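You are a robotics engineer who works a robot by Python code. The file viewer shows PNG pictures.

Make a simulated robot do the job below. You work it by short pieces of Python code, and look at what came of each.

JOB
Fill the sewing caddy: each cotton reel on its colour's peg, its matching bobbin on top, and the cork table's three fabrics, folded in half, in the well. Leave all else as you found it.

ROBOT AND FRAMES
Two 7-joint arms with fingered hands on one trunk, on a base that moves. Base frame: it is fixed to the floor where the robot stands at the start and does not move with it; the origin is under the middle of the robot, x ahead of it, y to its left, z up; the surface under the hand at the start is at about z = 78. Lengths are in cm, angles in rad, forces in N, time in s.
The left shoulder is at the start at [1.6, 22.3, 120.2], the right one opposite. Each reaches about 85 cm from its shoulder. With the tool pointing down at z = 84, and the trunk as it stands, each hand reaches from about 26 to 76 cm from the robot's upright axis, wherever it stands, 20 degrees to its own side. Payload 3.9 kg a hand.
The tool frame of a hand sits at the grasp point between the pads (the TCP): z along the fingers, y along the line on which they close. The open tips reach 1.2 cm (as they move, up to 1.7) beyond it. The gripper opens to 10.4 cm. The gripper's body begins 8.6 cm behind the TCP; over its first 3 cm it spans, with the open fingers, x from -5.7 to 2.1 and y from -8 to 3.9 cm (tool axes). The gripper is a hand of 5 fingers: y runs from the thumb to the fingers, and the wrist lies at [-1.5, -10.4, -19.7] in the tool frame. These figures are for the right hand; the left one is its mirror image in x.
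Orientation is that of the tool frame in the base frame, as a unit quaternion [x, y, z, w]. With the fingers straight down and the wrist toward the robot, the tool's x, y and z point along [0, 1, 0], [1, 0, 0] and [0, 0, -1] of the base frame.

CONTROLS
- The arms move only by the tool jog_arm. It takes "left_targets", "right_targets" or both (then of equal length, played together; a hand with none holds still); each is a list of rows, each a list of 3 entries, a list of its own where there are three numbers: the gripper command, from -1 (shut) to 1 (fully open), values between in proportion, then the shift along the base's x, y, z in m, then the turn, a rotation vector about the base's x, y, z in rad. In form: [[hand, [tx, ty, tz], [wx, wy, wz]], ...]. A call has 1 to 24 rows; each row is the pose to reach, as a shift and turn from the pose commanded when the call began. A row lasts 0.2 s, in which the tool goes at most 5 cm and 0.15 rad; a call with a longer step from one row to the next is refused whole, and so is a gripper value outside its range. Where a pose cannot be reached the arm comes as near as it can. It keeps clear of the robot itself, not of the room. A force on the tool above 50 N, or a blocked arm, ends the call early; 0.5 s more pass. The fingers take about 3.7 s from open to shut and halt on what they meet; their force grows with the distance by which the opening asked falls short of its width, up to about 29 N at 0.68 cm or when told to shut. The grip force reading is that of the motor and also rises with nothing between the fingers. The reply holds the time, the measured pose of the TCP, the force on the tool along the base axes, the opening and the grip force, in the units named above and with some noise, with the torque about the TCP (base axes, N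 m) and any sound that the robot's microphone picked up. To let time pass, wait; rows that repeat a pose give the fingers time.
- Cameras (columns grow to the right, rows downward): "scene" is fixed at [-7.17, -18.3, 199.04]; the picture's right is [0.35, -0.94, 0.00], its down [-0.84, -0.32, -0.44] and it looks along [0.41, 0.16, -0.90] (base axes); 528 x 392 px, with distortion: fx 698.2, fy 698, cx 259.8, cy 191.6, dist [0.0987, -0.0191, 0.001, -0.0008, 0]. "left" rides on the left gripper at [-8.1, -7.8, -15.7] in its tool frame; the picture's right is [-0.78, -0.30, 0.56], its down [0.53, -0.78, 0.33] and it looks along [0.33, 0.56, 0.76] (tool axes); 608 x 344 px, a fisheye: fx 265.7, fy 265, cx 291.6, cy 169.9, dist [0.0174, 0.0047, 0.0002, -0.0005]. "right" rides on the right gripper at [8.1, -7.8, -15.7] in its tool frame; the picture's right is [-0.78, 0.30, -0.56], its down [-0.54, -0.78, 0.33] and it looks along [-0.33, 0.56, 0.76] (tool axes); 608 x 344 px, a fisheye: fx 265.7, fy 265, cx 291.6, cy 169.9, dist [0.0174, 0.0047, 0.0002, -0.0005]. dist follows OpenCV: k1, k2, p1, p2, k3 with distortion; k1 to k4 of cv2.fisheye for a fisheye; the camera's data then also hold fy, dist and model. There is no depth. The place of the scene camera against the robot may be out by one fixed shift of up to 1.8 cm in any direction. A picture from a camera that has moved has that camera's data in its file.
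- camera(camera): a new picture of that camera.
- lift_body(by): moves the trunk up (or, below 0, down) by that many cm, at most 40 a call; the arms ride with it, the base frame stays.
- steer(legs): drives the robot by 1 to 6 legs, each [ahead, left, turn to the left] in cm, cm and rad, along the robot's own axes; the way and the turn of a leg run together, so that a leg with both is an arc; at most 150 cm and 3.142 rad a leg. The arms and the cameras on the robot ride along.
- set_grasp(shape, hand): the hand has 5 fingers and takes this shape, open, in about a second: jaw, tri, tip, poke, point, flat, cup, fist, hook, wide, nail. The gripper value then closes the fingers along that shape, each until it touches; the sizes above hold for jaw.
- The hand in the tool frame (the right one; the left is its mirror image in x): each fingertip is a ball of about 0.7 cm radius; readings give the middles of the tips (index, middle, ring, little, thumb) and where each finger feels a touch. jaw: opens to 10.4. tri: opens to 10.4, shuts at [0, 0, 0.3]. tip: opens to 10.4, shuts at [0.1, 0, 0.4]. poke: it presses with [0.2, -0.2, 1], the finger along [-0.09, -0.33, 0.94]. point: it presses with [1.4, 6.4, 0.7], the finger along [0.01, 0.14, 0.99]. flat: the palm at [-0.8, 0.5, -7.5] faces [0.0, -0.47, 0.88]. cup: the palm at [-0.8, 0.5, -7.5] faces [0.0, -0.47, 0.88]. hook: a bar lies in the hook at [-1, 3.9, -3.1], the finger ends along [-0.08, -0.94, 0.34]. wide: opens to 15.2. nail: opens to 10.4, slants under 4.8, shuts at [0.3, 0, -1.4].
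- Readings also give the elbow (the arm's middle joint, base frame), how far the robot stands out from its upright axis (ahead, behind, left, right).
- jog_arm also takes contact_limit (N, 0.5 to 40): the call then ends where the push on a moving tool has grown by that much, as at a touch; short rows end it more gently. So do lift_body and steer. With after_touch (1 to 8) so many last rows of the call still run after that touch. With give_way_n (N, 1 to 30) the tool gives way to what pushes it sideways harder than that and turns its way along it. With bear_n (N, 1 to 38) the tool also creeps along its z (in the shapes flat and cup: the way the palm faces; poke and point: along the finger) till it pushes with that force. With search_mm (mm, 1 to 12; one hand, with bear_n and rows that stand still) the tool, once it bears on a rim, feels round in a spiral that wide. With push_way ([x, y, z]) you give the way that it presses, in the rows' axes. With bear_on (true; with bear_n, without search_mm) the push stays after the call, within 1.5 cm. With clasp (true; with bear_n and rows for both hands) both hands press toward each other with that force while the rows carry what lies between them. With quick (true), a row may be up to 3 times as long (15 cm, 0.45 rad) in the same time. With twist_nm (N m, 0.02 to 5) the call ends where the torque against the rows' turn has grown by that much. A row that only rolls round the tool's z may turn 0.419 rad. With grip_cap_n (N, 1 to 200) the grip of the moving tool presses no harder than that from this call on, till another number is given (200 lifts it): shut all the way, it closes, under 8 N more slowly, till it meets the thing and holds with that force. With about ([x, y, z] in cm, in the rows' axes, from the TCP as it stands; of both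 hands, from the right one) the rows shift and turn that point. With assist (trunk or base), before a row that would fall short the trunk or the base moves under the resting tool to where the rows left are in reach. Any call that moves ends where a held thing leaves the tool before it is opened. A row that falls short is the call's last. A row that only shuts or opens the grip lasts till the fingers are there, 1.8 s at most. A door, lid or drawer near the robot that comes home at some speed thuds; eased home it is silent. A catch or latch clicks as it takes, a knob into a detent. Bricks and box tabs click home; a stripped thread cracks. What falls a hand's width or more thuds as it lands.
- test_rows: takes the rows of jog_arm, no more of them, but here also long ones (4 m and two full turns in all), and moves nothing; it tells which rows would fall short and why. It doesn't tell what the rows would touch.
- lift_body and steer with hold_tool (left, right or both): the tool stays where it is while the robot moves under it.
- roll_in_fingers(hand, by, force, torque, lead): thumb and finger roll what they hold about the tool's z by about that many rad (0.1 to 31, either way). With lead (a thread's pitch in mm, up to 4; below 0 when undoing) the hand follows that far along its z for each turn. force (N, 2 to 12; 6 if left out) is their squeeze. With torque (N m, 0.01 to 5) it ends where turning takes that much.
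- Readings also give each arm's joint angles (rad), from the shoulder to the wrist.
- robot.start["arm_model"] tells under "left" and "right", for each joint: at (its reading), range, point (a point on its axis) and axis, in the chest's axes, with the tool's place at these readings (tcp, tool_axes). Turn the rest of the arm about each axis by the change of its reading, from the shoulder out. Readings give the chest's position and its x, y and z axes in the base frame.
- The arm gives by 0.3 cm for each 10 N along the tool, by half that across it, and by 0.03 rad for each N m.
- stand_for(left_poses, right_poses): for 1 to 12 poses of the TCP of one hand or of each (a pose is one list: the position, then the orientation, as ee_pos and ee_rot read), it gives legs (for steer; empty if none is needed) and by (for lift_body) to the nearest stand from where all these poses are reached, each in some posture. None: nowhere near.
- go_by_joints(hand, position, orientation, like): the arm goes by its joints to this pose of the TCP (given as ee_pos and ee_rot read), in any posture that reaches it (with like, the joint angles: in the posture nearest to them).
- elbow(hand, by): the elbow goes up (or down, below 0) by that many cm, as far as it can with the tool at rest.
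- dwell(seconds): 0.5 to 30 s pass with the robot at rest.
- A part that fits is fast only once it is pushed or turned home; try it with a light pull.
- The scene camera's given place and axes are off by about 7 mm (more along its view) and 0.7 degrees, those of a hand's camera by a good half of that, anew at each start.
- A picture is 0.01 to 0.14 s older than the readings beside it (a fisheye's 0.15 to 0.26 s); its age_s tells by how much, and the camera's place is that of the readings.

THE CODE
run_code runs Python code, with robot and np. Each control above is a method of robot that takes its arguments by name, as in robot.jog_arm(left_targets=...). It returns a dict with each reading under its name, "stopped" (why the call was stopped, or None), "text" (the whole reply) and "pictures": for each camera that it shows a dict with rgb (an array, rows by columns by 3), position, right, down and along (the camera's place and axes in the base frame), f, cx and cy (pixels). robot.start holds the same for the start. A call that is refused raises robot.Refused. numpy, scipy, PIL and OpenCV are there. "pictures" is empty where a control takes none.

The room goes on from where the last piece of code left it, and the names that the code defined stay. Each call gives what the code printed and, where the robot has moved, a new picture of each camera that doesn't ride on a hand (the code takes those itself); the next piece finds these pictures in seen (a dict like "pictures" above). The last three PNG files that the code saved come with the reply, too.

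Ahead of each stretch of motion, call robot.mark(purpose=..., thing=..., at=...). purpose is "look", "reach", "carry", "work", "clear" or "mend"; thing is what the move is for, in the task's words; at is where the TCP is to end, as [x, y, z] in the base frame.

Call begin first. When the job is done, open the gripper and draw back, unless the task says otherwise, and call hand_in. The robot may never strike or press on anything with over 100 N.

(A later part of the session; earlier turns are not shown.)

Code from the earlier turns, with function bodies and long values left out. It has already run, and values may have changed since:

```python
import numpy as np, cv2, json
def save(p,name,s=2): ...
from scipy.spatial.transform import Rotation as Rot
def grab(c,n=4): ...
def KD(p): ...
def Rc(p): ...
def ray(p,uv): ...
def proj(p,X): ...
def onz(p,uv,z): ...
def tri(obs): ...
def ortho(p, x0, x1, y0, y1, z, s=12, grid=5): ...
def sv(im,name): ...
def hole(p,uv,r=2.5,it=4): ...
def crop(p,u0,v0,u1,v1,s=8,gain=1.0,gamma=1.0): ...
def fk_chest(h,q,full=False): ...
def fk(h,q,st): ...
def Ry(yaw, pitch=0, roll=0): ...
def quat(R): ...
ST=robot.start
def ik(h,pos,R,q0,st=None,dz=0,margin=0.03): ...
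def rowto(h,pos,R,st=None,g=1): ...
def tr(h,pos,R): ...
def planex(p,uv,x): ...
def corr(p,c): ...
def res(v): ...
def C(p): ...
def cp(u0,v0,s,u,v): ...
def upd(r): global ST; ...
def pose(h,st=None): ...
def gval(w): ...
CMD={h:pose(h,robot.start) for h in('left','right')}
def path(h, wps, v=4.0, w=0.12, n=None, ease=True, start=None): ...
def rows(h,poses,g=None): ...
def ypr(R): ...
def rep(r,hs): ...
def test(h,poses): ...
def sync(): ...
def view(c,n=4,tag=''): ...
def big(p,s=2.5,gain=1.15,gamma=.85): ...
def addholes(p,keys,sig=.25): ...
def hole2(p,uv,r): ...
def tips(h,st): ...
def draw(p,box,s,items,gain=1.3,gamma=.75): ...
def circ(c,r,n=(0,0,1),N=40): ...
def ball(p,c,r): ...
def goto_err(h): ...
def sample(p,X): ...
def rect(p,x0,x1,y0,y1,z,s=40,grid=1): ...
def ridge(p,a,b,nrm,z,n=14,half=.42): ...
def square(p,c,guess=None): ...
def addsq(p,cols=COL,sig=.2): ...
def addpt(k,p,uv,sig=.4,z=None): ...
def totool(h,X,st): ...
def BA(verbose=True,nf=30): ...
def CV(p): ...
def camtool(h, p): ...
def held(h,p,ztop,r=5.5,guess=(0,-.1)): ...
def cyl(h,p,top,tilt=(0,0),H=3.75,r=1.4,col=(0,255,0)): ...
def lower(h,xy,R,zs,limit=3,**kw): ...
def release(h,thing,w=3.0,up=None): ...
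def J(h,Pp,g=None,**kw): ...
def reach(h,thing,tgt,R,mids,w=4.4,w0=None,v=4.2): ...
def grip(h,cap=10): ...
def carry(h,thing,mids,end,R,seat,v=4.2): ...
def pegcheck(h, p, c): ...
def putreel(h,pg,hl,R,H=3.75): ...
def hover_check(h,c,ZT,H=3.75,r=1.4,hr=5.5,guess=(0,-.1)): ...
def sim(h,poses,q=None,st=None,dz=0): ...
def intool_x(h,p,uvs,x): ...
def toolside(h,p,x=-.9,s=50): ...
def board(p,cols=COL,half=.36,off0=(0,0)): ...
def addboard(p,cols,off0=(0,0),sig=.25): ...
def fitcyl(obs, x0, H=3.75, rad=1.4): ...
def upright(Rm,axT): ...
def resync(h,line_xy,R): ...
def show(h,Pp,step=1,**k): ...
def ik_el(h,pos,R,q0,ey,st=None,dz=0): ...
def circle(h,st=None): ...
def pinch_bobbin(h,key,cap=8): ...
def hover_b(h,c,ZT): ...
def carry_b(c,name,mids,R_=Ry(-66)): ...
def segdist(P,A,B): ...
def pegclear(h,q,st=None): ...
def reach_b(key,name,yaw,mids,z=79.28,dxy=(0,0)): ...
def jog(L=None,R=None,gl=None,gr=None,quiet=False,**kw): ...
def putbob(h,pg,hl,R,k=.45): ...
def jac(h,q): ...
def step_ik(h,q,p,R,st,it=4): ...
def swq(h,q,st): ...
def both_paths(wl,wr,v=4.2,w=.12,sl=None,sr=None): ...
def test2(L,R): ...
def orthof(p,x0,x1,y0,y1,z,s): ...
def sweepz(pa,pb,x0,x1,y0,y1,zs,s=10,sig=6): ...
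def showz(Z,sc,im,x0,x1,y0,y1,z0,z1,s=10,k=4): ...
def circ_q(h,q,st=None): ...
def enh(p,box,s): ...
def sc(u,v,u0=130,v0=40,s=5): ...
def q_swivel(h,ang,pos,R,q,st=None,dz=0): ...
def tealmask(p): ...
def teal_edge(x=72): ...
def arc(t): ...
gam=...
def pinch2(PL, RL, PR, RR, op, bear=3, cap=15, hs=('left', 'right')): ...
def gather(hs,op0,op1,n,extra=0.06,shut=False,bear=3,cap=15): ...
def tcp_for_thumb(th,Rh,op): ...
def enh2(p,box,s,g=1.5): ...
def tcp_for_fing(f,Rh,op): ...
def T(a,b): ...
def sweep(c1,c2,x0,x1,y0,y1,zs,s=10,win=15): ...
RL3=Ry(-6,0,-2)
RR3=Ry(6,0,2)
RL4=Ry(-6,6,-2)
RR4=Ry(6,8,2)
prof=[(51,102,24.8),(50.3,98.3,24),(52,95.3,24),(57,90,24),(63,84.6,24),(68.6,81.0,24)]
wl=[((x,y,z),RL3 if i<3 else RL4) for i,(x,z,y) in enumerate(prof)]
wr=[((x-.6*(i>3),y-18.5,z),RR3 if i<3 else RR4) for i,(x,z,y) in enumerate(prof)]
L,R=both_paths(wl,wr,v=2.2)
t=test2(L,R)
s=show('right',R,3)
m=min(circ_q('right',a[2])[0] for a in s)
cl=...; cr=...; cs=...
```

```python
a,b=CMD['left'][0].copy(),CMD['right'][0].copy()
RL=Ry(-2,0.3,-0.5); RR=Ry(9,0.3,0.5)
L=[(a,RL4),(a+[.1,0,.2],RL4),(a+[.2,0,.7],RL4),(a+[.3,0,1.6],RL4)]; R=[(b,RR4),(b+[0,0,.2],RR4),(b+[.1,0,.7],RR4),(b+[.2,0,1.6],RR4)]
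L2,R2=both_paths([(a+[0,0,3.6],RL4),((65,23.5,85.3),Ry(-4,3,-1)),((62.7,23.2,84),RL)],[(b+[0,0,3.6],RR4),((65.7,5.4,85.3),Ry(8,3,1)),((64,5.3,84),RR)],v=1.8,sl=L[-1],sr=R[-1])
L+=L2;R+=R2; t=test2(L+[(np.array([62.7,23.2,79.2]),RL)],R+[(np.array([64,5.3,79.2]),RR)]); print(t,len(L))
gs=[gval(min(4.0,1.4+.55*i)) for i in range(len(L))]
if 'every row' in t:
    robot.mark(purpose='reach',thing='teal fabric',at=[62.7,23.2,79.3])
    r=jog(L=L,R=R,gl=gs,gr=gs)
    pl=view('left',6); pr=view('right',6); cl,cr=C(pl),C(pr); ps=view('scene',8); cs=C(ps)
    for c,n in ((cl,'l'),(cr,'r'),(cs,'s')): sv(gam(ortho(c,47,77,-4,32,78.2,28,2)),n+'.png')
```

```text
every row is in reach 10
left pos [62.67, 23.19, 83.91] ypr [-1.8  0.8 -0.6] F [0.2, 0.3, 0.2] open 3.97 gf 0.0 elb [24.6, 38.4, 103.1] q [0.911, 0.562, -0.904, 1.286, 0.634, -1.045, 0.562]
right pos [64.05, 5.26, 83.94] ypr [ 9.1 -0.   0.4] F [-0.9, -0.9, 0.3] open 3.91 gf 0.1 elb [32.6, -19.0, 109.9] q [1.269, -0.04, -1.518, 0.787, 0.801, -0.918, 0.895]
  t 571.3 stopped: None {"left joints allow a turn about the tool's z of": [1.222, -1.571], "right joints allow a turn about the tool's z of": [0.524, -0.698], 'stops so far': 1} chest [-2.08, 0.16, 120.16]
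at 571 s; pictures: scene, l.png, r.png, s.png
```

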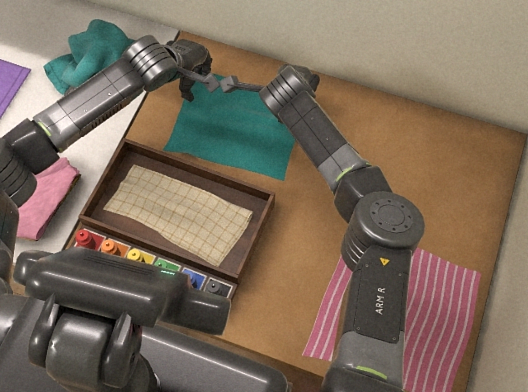

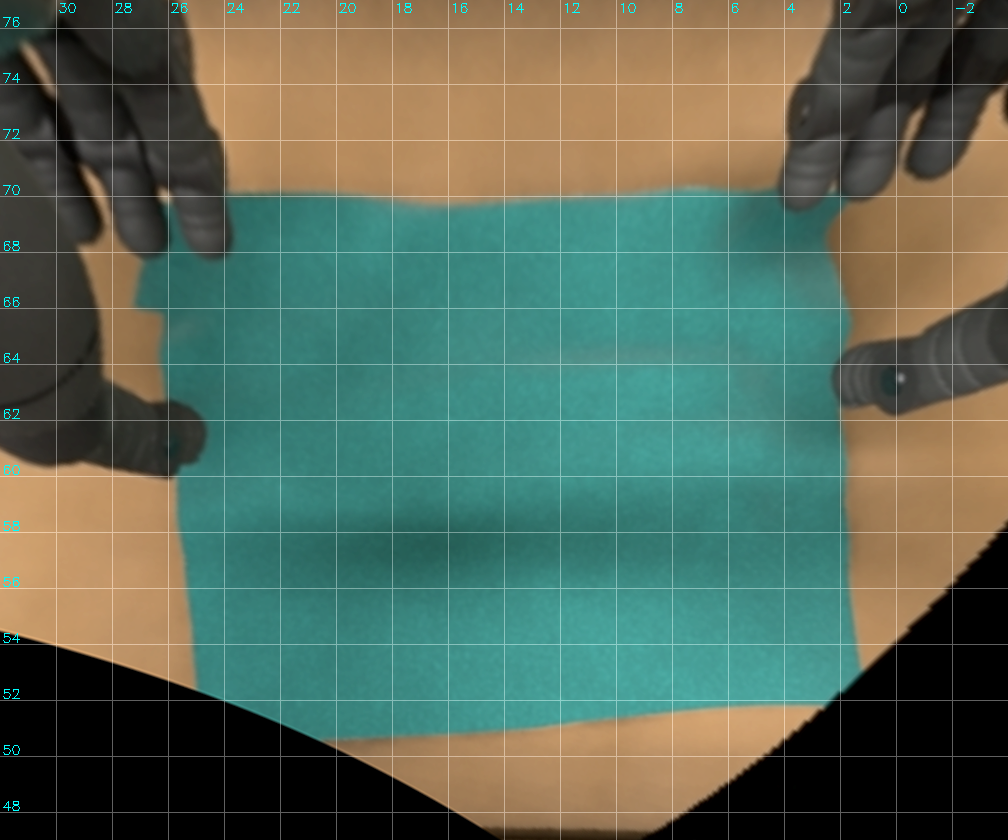

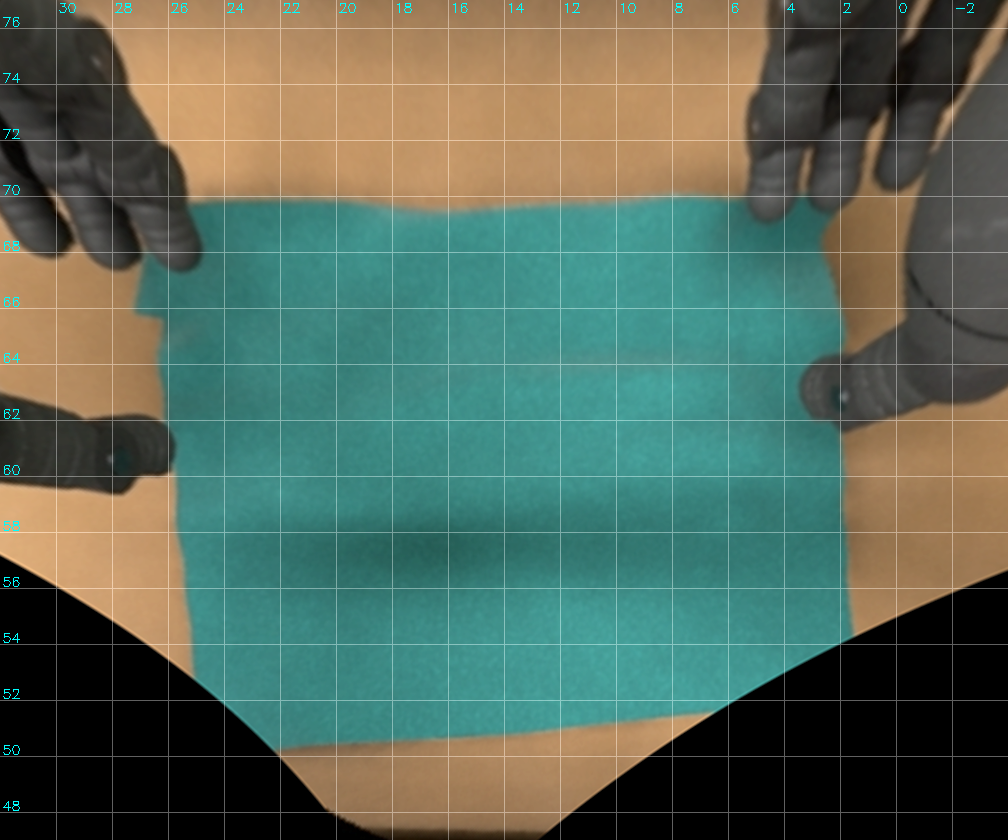

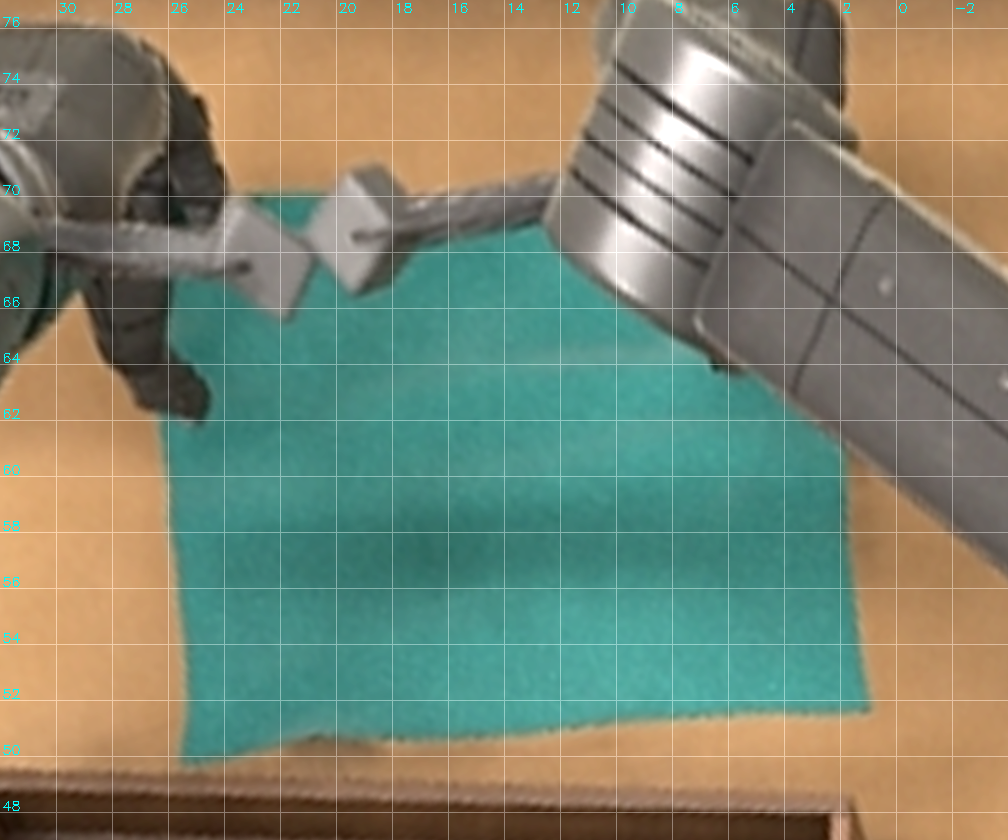

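```python
RL=Ry(-2,-0.3,-0.4); RR=Ry(9,0.7,0.4)
PL=np.array([62.7,23.25,79.8]); PR=np.array([63.95,5.2,79.7])
L,R=both_paths([(PL,RL)],[(PR,RR)],v=1.7)
r=jog(L=L,R=R,quiet=True)
r=jog(L=[CMD['left']]*5,R=[CMD['right']]*5,bear_n=5,push_way=[0,0,-1],bear_on=True)
T0={h:tips(h,ST) for h in ('left','right')}
for h in T0: print(h,r.get(h+'_touch'),T0[h].round(2)[[0,1,4]].tolist())
ok=min(r['left_force'][2],r['right_force'][2])>3
print(ok)
if ok:
    a,b=CMD['left'],CMD['right']
    r=jog(L=[(a[0]+[0,0,-.05],a[1])]*3,R=[(b[0]+[0,0,-.05],b[1])]*3,gl=[gval(4),-1,-1],gr=[gval(4),-1,-1],grip_cap_n=15)
    for h in T0: print(h,r[h+'_fingertips'],tips(h,ST).round(2)[[0,1,4]].tolist())
pl=view('left',6); pr=view('right',6); cl,cr=C(pl),C(pr); ps=view('scene',8); cs=C(ps)
for c,n in ((cl,'l'),(cr,'r'),(cs,'s')): sv(gam(ortho(c,47,77,-4,32,78.2,28,2)),n+'.png')
```

```text
left pos [62.68, 23.26, 79.29] ypr [-1.8  0.3 -0.5] F [-0.1, -0.7, 4.8] open 4.12 gf 0.1 elb [24.3, 37.1, 101.6] q [0.866, 0.517, -0.913, 1.173, 0.607, -0.942, 0.538]
right pos [64.02, 5.22, 79.2] ypr [9.1 0.3 0.5] F [-1.3, -0.7, 2.6] open 4.03 gf 0.1 elb [31.5, -16.9, 107.6] q [1.192, -0.105, -1.524, 0.628, 0.764, -0.801, 0.866]
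  t 574.9 stopped: None {'left_mean force': [0.3, 0.08, 2.44], 'left_still pressing with': 5, 'right_mean force': [-0.84, -0.52, 1.42], 'right_still pressing with': 5, "left joints allow a turn about the tool's z of": [1.047, -1.396], "right joints allow a turn about the tool's z of": [0.349, -0.349], 'stops so far': 1} chest [-2.2, 0.13, 120.17]
left None [[65.41, 22.54, 78.88], [65.43, 24.32, 79.03], [59.88, 23.43, 79.01]]
right None [[66.62, 6.23, 78.85], [66.87, 4.56, 78.81], [61.26, 4.81, 78.91]]
False
at 575 s; pictures: scene, l.png, r.png, s.png
```

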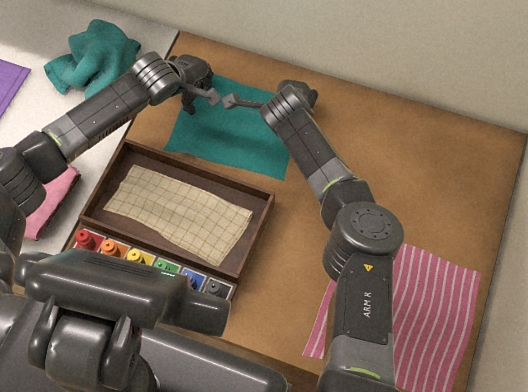

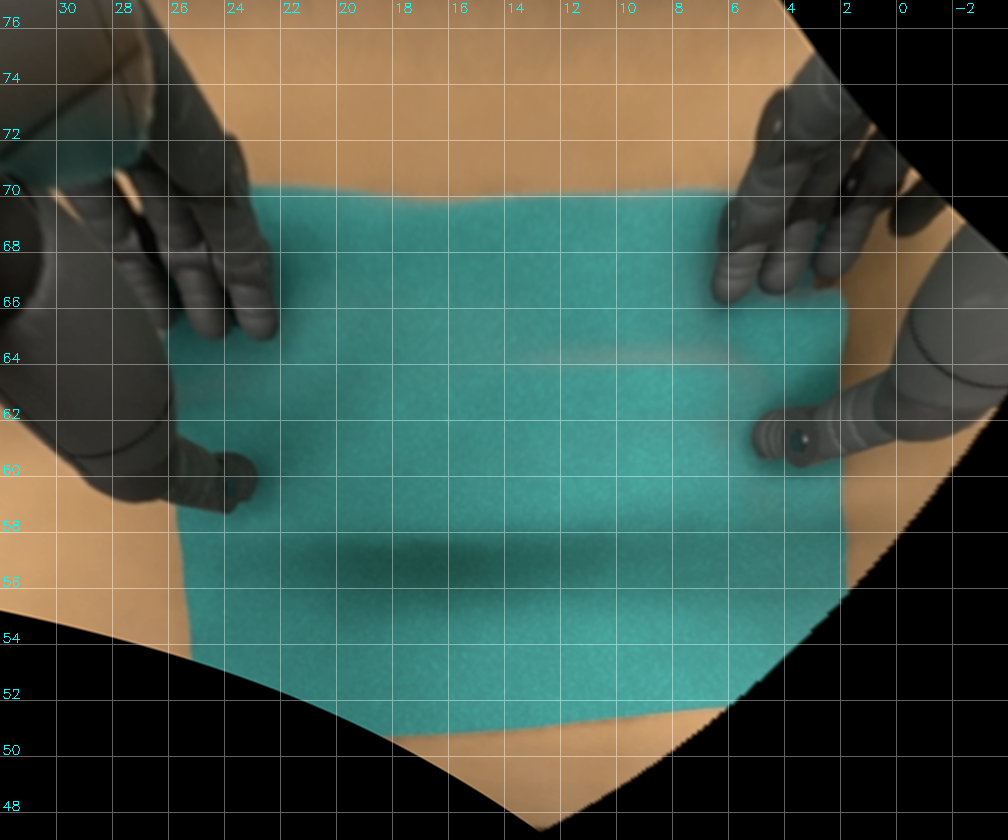

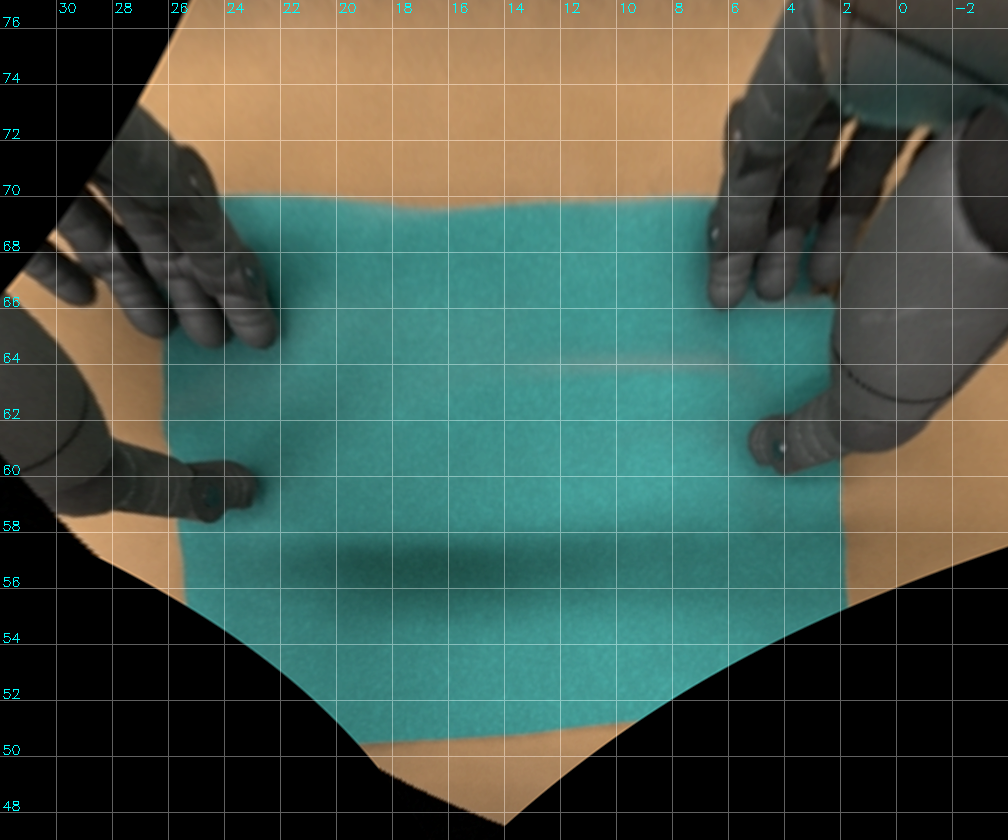

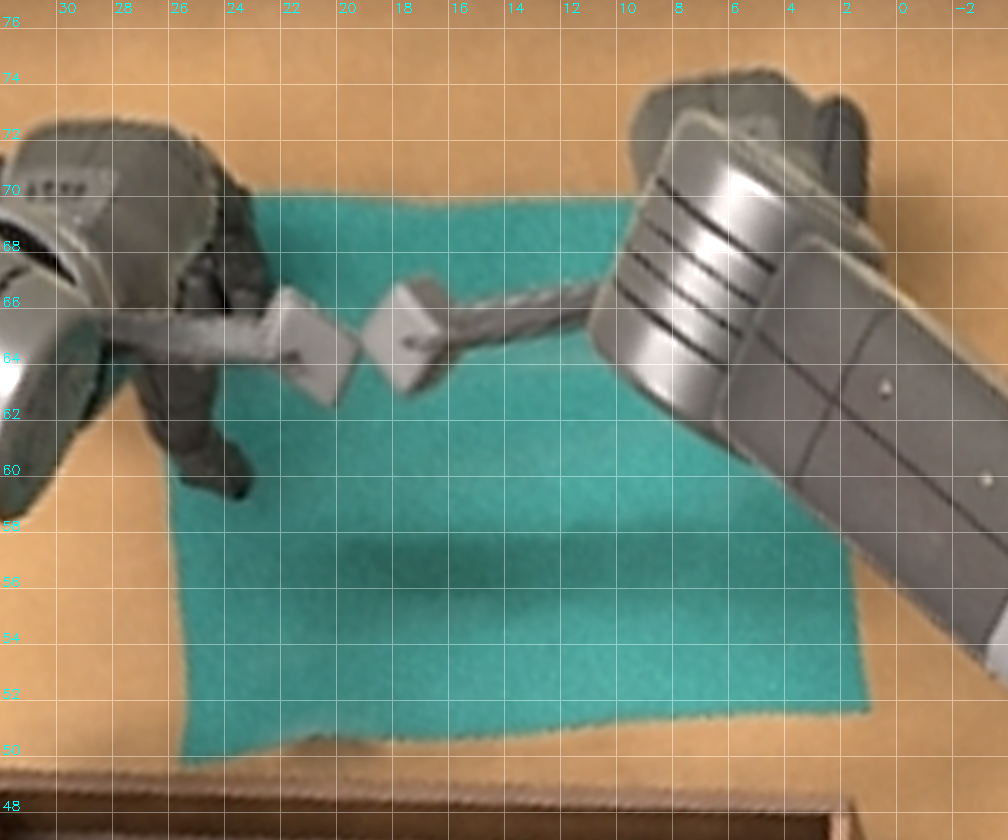

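```python
a,b=CMD['left'],CMD['right']
Rb2=Rot.from_rotvec([0,-np.radians(.5),0]).as_matrix()@b[1]; print(ypr(Rb2))
robot.mark(purpose='work',thing='teal fabric',at=[62.7,23.25,79.3])
r=jog(L=[(a[0]+[0,0,-.05],a[1])]*3,R=[(b[0]+[0,0,-.12],Rb2)]*3,gl=[gval(4),-1,-1],gr=[gval(4),-1,-1],grip_cap_n=15)
for h in T0: print(h,r[h+'_fingertips'],tips(h,ST).round(2)[[0,1,4]].tolist())
pl=view('left',6); pr=view('right',6); cl,cr=C(pl),C(pr); ps=view('scene',8); cs=C(ps)
for c,n in ((cl,'l'),(cr,'r'),(cs,'s')): sv(gam(ortho(c,47,77,-4,32,78.2,28,2)),n+'.png')
```

```text
[9.1 0.8 0.5]
left pos [62.66, 23.24, 79.27] ypr [-1.8  0.1 -0.6] F [-1.1, -0.1, 5.7] open 0.19 gf 14.6 elb [24.4, 37.09, 101.6] q [0.867, 0.515, -0.913, 1.169, 0.611, -0.942, 0.534]
right pos [63.96, 5.27, 79.13] ypr [9.1 0.8 0.5] F [-0.5, 0.2, 3.0] open 0.0 gf 15.1 elb [31.5, -17.1, 107.5] q [1.189, -0.098, -1.527, 0.641, 0.75, -0.798, 0.883]
  t 578.0 stopped: None {'left_mean force': [-0.46, -0.57, 5.15], 'right_mean force': [-0.86, 0.72, 3.19], "left joints allow a turn about the tool's z of": [1.047, -1.396], "right joints allow a turn about the tool's z of": [0.349, -0.349], 'stops so far': 1} chest [-2.22, 0.14, 120.17]
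left [[-0.63, 1.18, 0.44], [1.08, 1.3, 0.19], [2.85, 0.82, 0.01], [4.31, 1.01, -1.15], [-0.03, 0.39, 0.12]] [[63.82, 22.57, 78.84], [63.99, 24.28, 79.07], [63.05, 23.2, 79.15]]
right [[0.15, -0.1, 0.29], [-0.98, -0.15, 0.32], [-2.79, -0.16, -0.07], [-4.26, 0.2, -1.26], [-0.14, -1.42, 0.18]] [[63.84, 5.41, 78.84], [63.97, 4.28, 78.8], [62.58, 4.91, 78.93]]
at 578 s; pictures: scene, l.png, r.png, s.png
```

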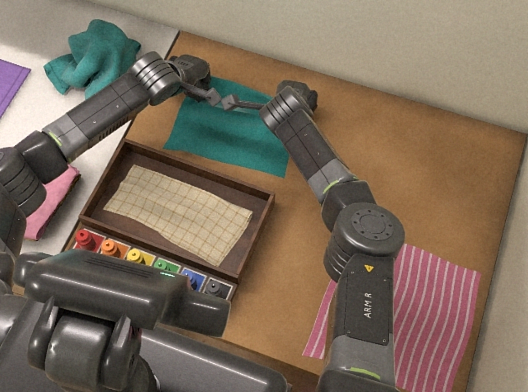

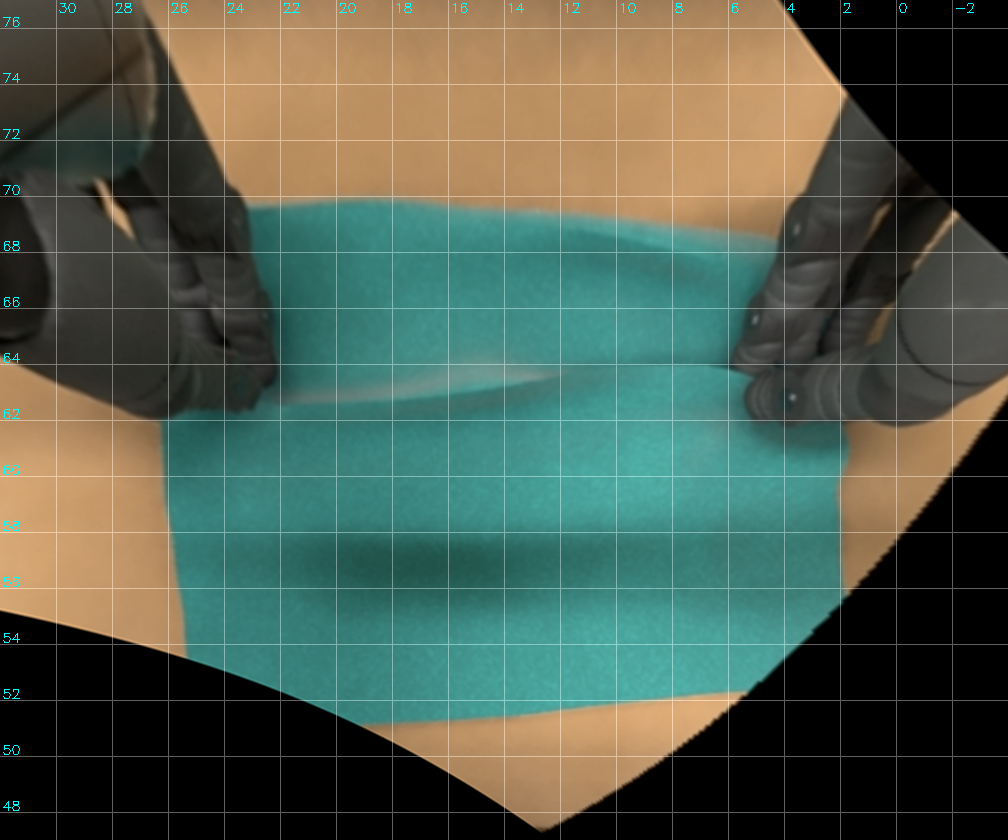

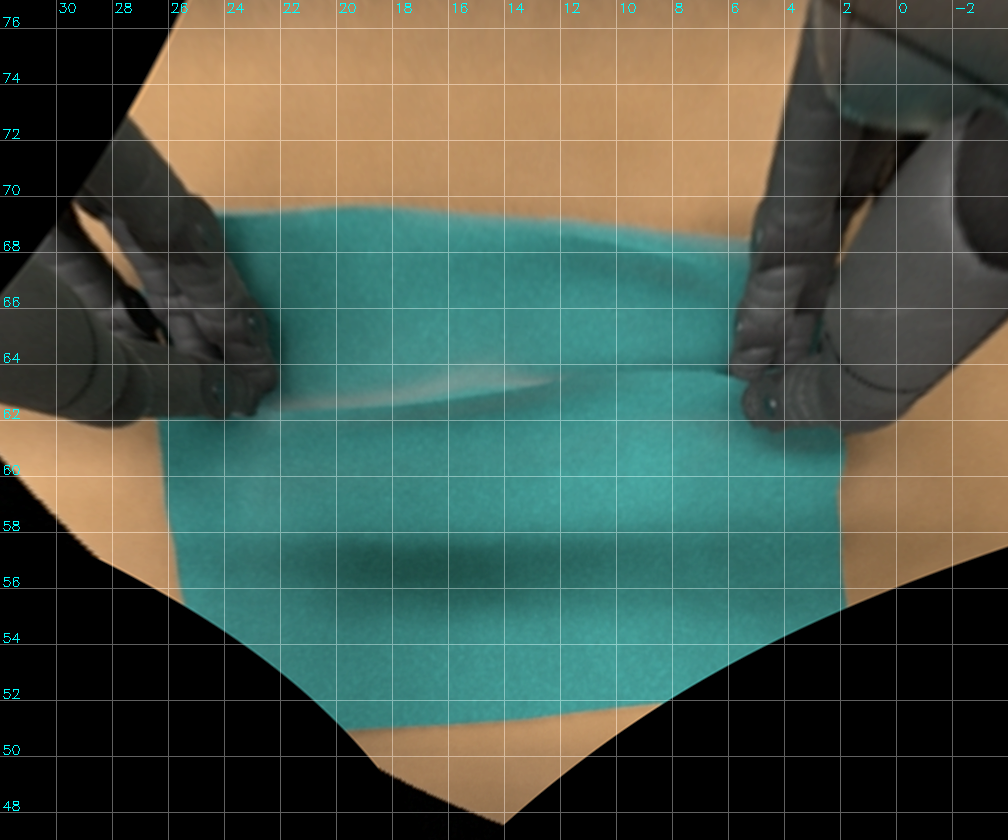

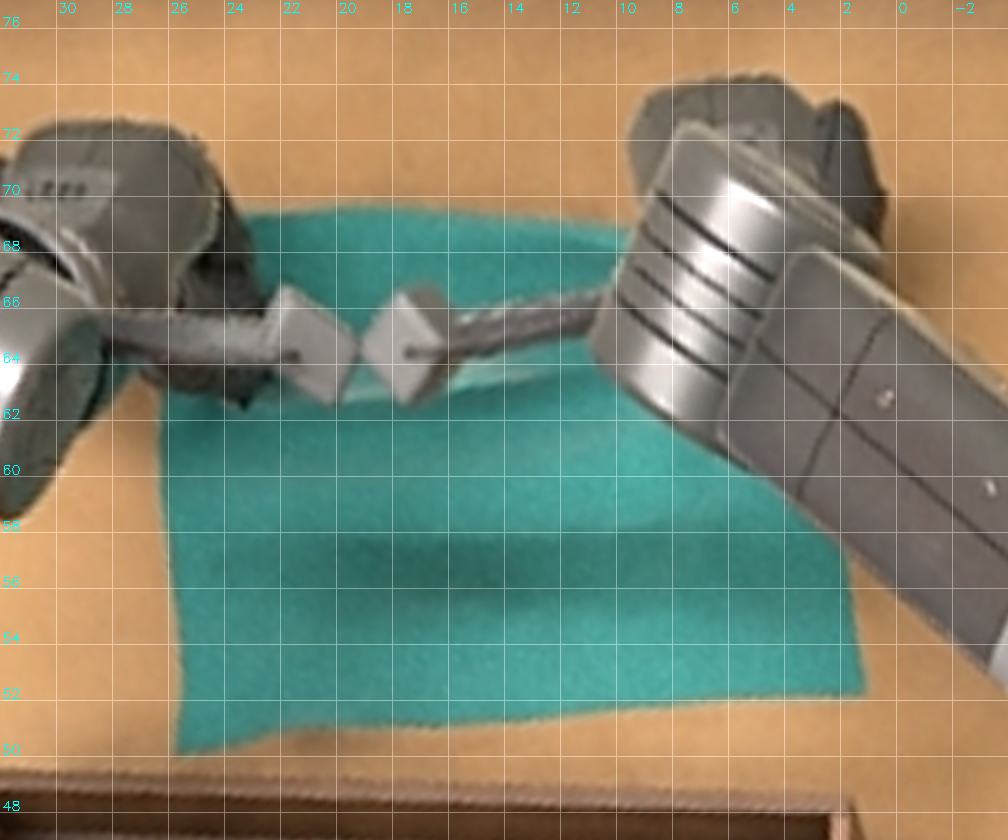

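```python
a=CMD['left'][0].copy(); RL=Ry(-2,8,-0.8); op=2.8
PL=tcp_for_thumb([60.45,23.2,79.3],RL,op)+[0,0,.25]
L=[(a+[0,0,.2],Ry(-2,0,-.6)),(a+[0,0,1.2],Ry(-2,2,-.6)),(a+[0,0,2.2],Ry(-2,5,-.7)),(PL+[0,0,2.0],RL),(PL+[0,0,1.0],RL),(PL,RL)]
dl=Ry(2,0,0)[:,1]; u=[.1,.3,.55,.8,1]
t=test2(L+[(PL+dl*1.9,RL)],[CMD['right']]*7); print(t)
robot.mark(purpose='mend',thing='teal fabric',at=(PL+dl*1.9).round(1).tolist())
r=jog(L=L,gl=[gval(o) for o in (1.2,1.8,2.4,2.9,2.9,2.9)])
p,Rm=pose('left'); CMD['left']=(p,RL)
r=jog(L=[CMD['left']]*5,bear_n=5,push_way=[0,0,-1],bear_on=True); print(tips('left',ST).round(2)[[0,1,4]].tolist())
pr0=view('right',4); sv(gam(ortho(C(pr0),47,77,14,32,78.2,28,2)),'l.png')
a=CMD['left'][0].copy(); D=62.3-tips('left',ST)[4][0]; print(D)
r=jog(L=[(a+dl*D*k,RL) for k in u],bear_n=5,push_way=[0,0,-1],bear_on=True); print(tips('left',ST).round(2)[[0,1,4]].tolist())
pr=view('right',6); cr=C(pr); cs=C(view('scene',8))
sv(big(pr,2,1.4),'r.png'); sv(gam(ortho(cs,47,77,-4,32,78.2,28,2)),'s.png')
```

```text
every row is in reach
left pos [62.45, 23.14, 79.85] ypr [-2.2  7.8 -1. ] F [0.1, 0.2, 0.1] open 2.79 gf 0.0 elb [22.21, 38.6, 100.4] q [0.784, 0.567, -0.885, 1.299, 0.475, -0.852, 0.637]
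  t 579.7 stopped: None {"left joints allow a turn about the tool's z of": [1.396, -1.745], 'stops so far': 1} chest [-2.15, 0.17, 120.16]
left pos [62.48, 23.13, 79.59] ypr [-2.3  7.8 -1. ] F [-0.9, 0.8, 5.6] open 2.85 gf 0.1 elb [22.2, 38.4, 100.3] q [0.782, 0.562, -0.885, 1.285, 0.476, -0.841, 0.63]
  t 580.8 stopped: None {'left_mean force': [-0.3, 0.52, 2.89], 'left_still pressing with': 5, 'left_touch': [None, None, None, None, [-0.28, -2.58, 1.17]], 'right_mean force': [-0.63, -0.13, 3.29], "left joints allow a turn about the tool's z of": [1.396, -1.745], 'stops so far': 1} chest [-2.24, 0.16, 120.17]
[[64.56, 22.43, 79.48], [64.66, 24.14, 79.49], [60.24, 23.21, 78.97]]
2.064941019621486
left pos [64.46, 23.21, 79.54] ypr [-1.9  7.7 -0.8] F [-0.9, 0.0, 2.0] open 2.54 gf 0.2 elb [23.7, 37.0, 100.8] q [0.827, 0.513, -0.888, 1.178, 0.496, -0.817, 0.588]
  t 582.4 stopped: None {'left_still pressing with': 5, 'left_touch': [None, None, None, None, [-0.49, -2.11, 1.19]], "left joints allow a turn about the tool's z of": [1.047, -1.571], 'stops so far': 1} chest [-2.19, 0.15, 120.16]
[[66.54, 22.53, 79.42], [66.63, 24.23, 79.44], [62.67, 23.14, 79.04]]
at 582 s; pictures: scene, l.png, r.png, s.png
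```

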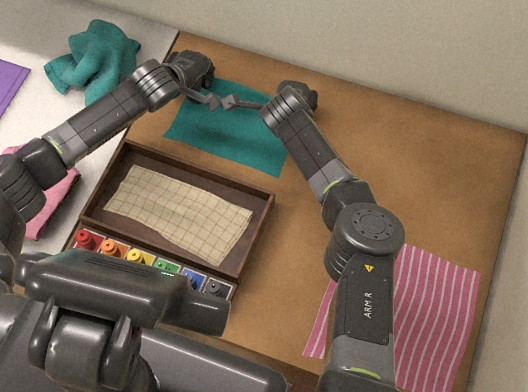

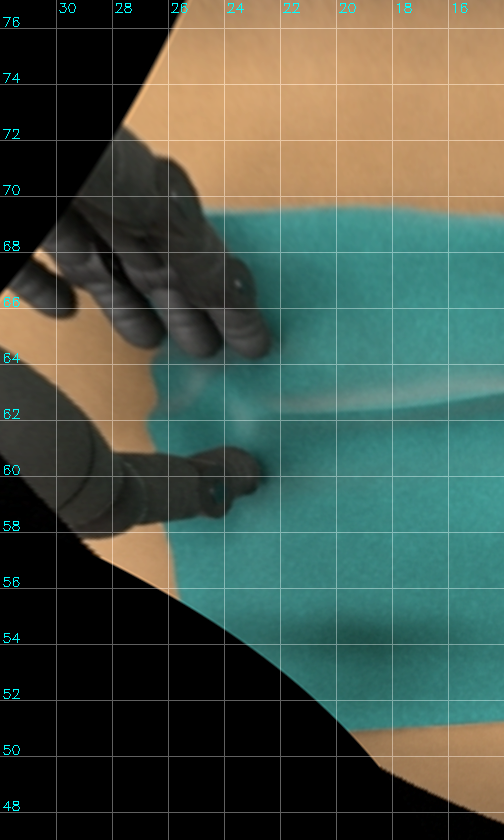

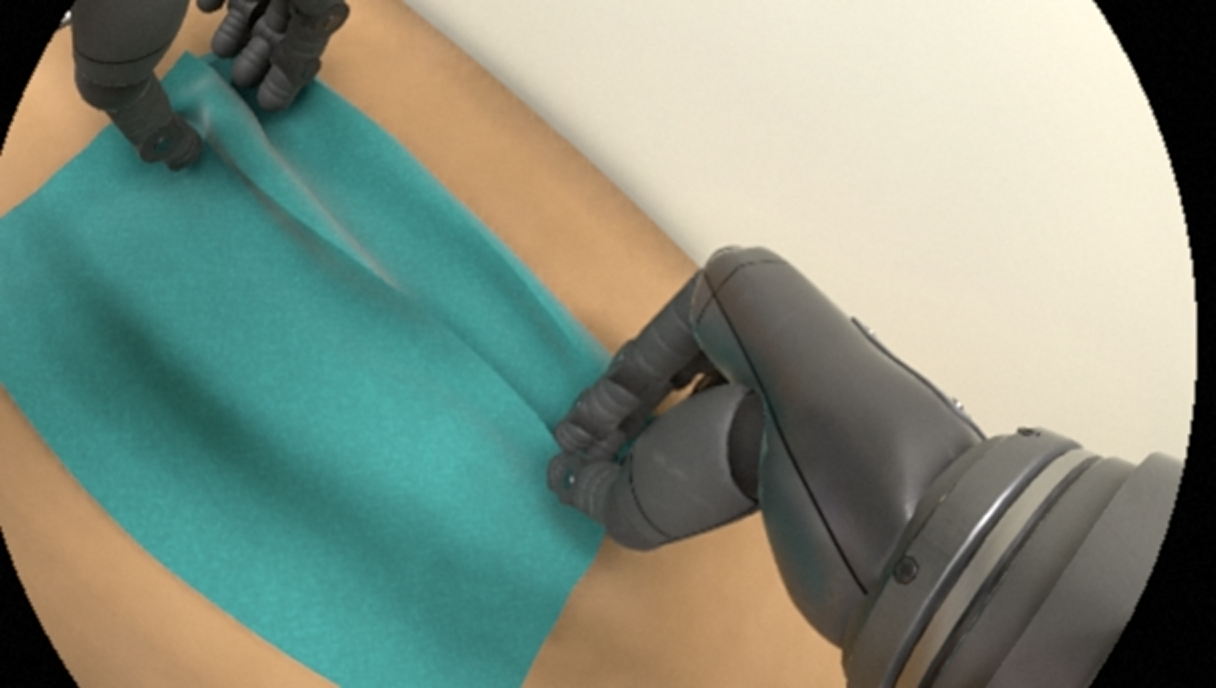

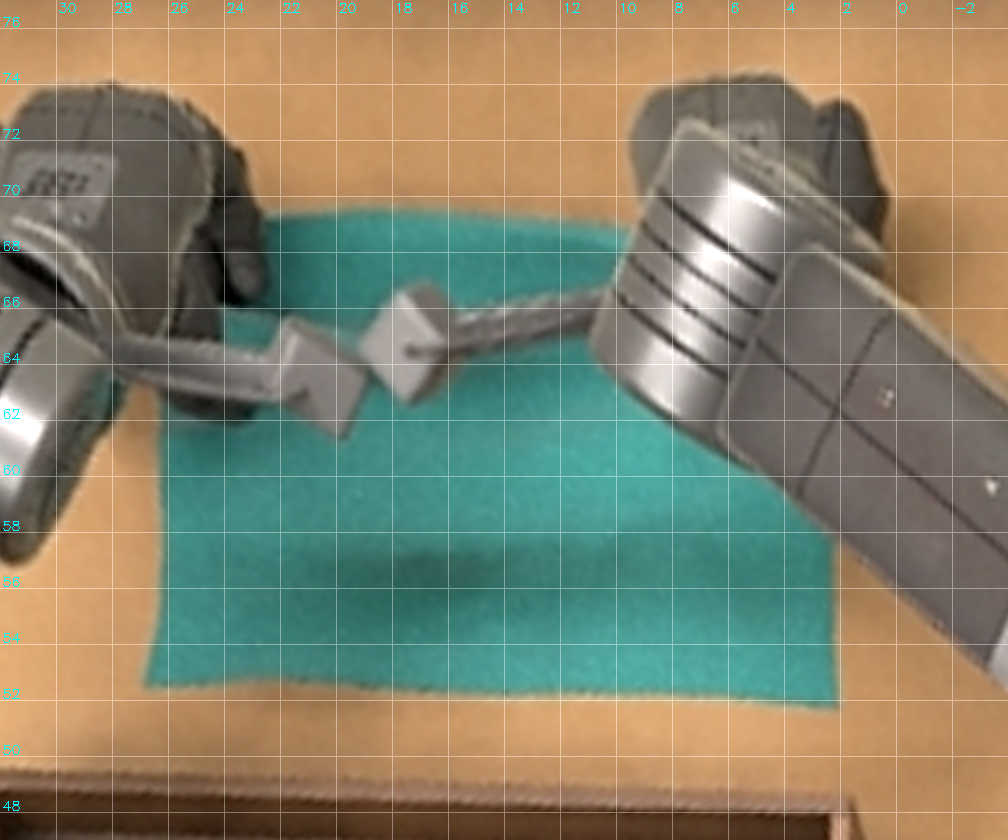

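```python
a=CMD['left'][0].copy(); RL2=Ry(-2,3,-.8)
eL=np.array([63.7,23.2,79.55])
L=path('left',[(a+[0,0,.08],Ry(-2,6,-.8)),(eL,RL2)],n=5,ease=False,w=.2); L+=[L[-1]]*2
r=jog(L=L,gl=-1,grip_cap_n=15); print(r['left_fingertips'])
a,b=CMD['left'][0].copy(),CMD['right'][0].copy()
RL3=Ry(-5,2,-2); RR3=Ry(7,1.5,2)
L,R=both_paths([(a+[0,0,1.5],RL2),((63,23.5,84.5),RL3)],[(b+[0,0,1.7],CMD['right'][1]),((63.2,5.2,84.6),RR3)],v=1.2)
robot.mark(purpose='carry',thing='teal fabric',at=[56,25.5,97.5])
r=jog(L=L,R=R)
for h in ('left','right'): print(h,r[h+'_fingertips'],(pose(h)[0]-CMD[h][0]).round(2))
pl=view('left',6); pr=view('right',6); cl,cr=C(pl),C(pr)
sv(big(pl,2,1.4),'l.png'); sv(big(pr,2,1.4),'r.png')
```

```text
left pos [63.74, 23.2, 79.52] ypr [-1.9  3.1 -0.8] F [0.1, 0.1, 0.2] open 0.0 gf 15.5 elb [24.3, 36.8, 101.3] q [0.857, 0.508, -0.895, 1.161, 0.572, -0.894, 0.539]
  t 584.1 stopped: None {'left_mean force': [0.06, 0.28, 0.26], 'right_mean force': [-1.38, -0.92, 3.99], "left joints allow a turn about the tool's z of": [1.047, -1.396], 'stops so far': 1} chest [-2.15, 0.15, 120.16]
[[-0.56, 0.34, 0.42], [1.23, -0.06, 0.44], [2.82, -0.16, 0.09], [4.3, 0.26, -1.2], [0.05, -1.02, 0.48]]
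left pos [63.06, 23.51, 84.39] ypr [-5.   1.9 -1.9] F [0.1, -0.2, 0.2] open 0.0 gf 14.8 elb [24.3, 38.8, 103.0] q [0.899, 0.572, -0.864, 1.276, 0.691, -1.002, 0.463]
right pos [63.15, 5.22, 84.54] ypr [7.4 1.5 1.8] F [-1.1, -0.4, 0.1] open 0.0 gf 14.7 elb [32.6, -20.8, 109.2] q [1.25, 0.016, -1.489, 0.918, 0.71, -0.963, 1.005]
  t 586.0 stopped: None {"left joints allow a turn about the tool's z of": [1.222, -1.745], "right joints allow a turn about the tool's z of": [0.698, -0.873], 'stops so far': 1} chest [-2.08, 0.16, 120.16]
left [[-0.39, 0.3, 0.35], [1.23, -0.06, 0.44], [2.82, -0.16, 0.09], [4.3, 0.26, -1.2], [0.11, -0.9, 0.38]] [ 0.06  0.01 -0.11]
right [[0.3, -0.16, 0.3], [-1.0, -0.29, 0.29], [-2.79, -0.16, -0.07], [-4.26, 0.2, -1.26], [-0.14, -1.42, 0.18]] [-0.05  0.02 -0.06]
at 586 s; pictures: scene, l.png, r.png
```

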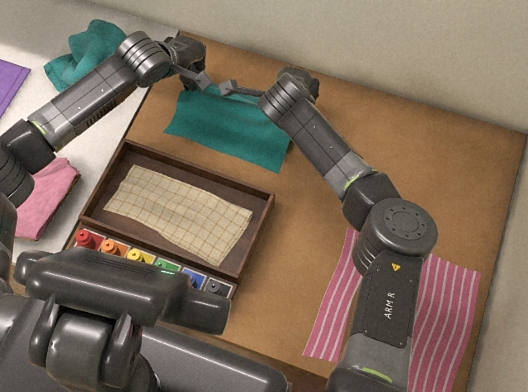

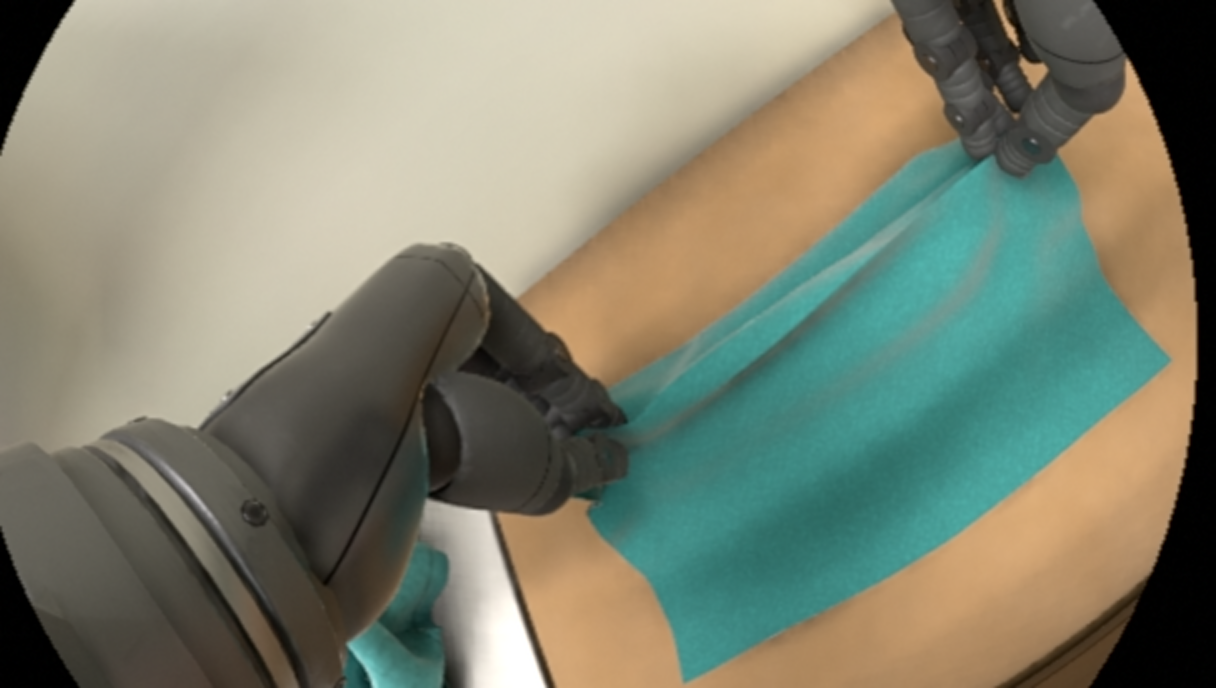

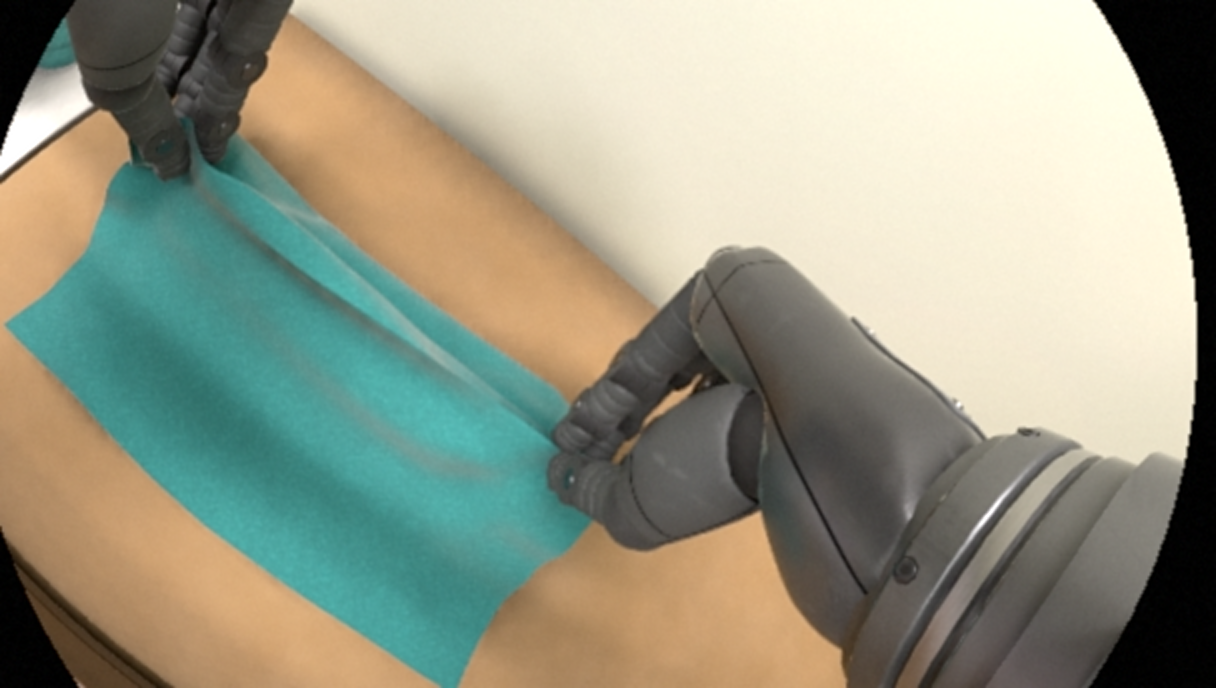

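```python
L,R=both_paths([((62,24.3,92),RL3),((55,26,97.8),RL3)],[((62,5.8,92),RR3),((55,7.45,97.8),RR3)],v=2.4)
t=test2(L,R); print(t); s=show('right',R,3); print(min(circ_q('right',a[2])[0] for a in s))
r=jog(L=L,R=R)
pl=view('left',6); pr=view('right',6); cl,cr=C(pl),C(pr); ps=view('scene',8); cs=C(ps)
sv(big(pl,2,1.4),'l.png'); sv(big(pr,2,1.4),'r.png'); sv(crop(ps,120,50,310,170,6,1.5,.9),'s.png')
```

```text
every row is in reach
every row is in reach err 0.0 min y -24.4 min z 109.7 [[33.0, -21.0, 110.0], [34.0, -22.0, 112.0], [34.0, -24.0, 114.0]] [ 1.42  0.13 -1.42  1.44  0.77 -1.38  1.21]
-24.7
left pos [55.0, 25.99, 97.68] ypr [-4.9  2.  -1.9] F [0.3, -0.5, 0.4] open 0.0 gf 15.2 elb [20.7, 45.8, 107.5] q [0.942, 0.841, -0.759, 1.777, 0.843, -1.335, 0.597]
right pos [54.96, 7.45, 97.74] ypr [7.4 1.6 1.8] F [-0.9, 0.3, 0.1] open 0.0 gf 15.5 elb [34.0, -24.7, 114.99] q [1.428, 0.133, -1.44, 1.443, 0.78, -1.367, 1.213]
  t 588.3 stopped: None {"left joints allow a turn about the tool's z of": [2.269, -2.793], "right joints allow a turn about the tool's z of": [1.396, -1.92], 'stops so far': 1} chest [-2.17, 0.19, 120.2]
at 590 s; pictures: scene, l.png, r.png, s.png
```

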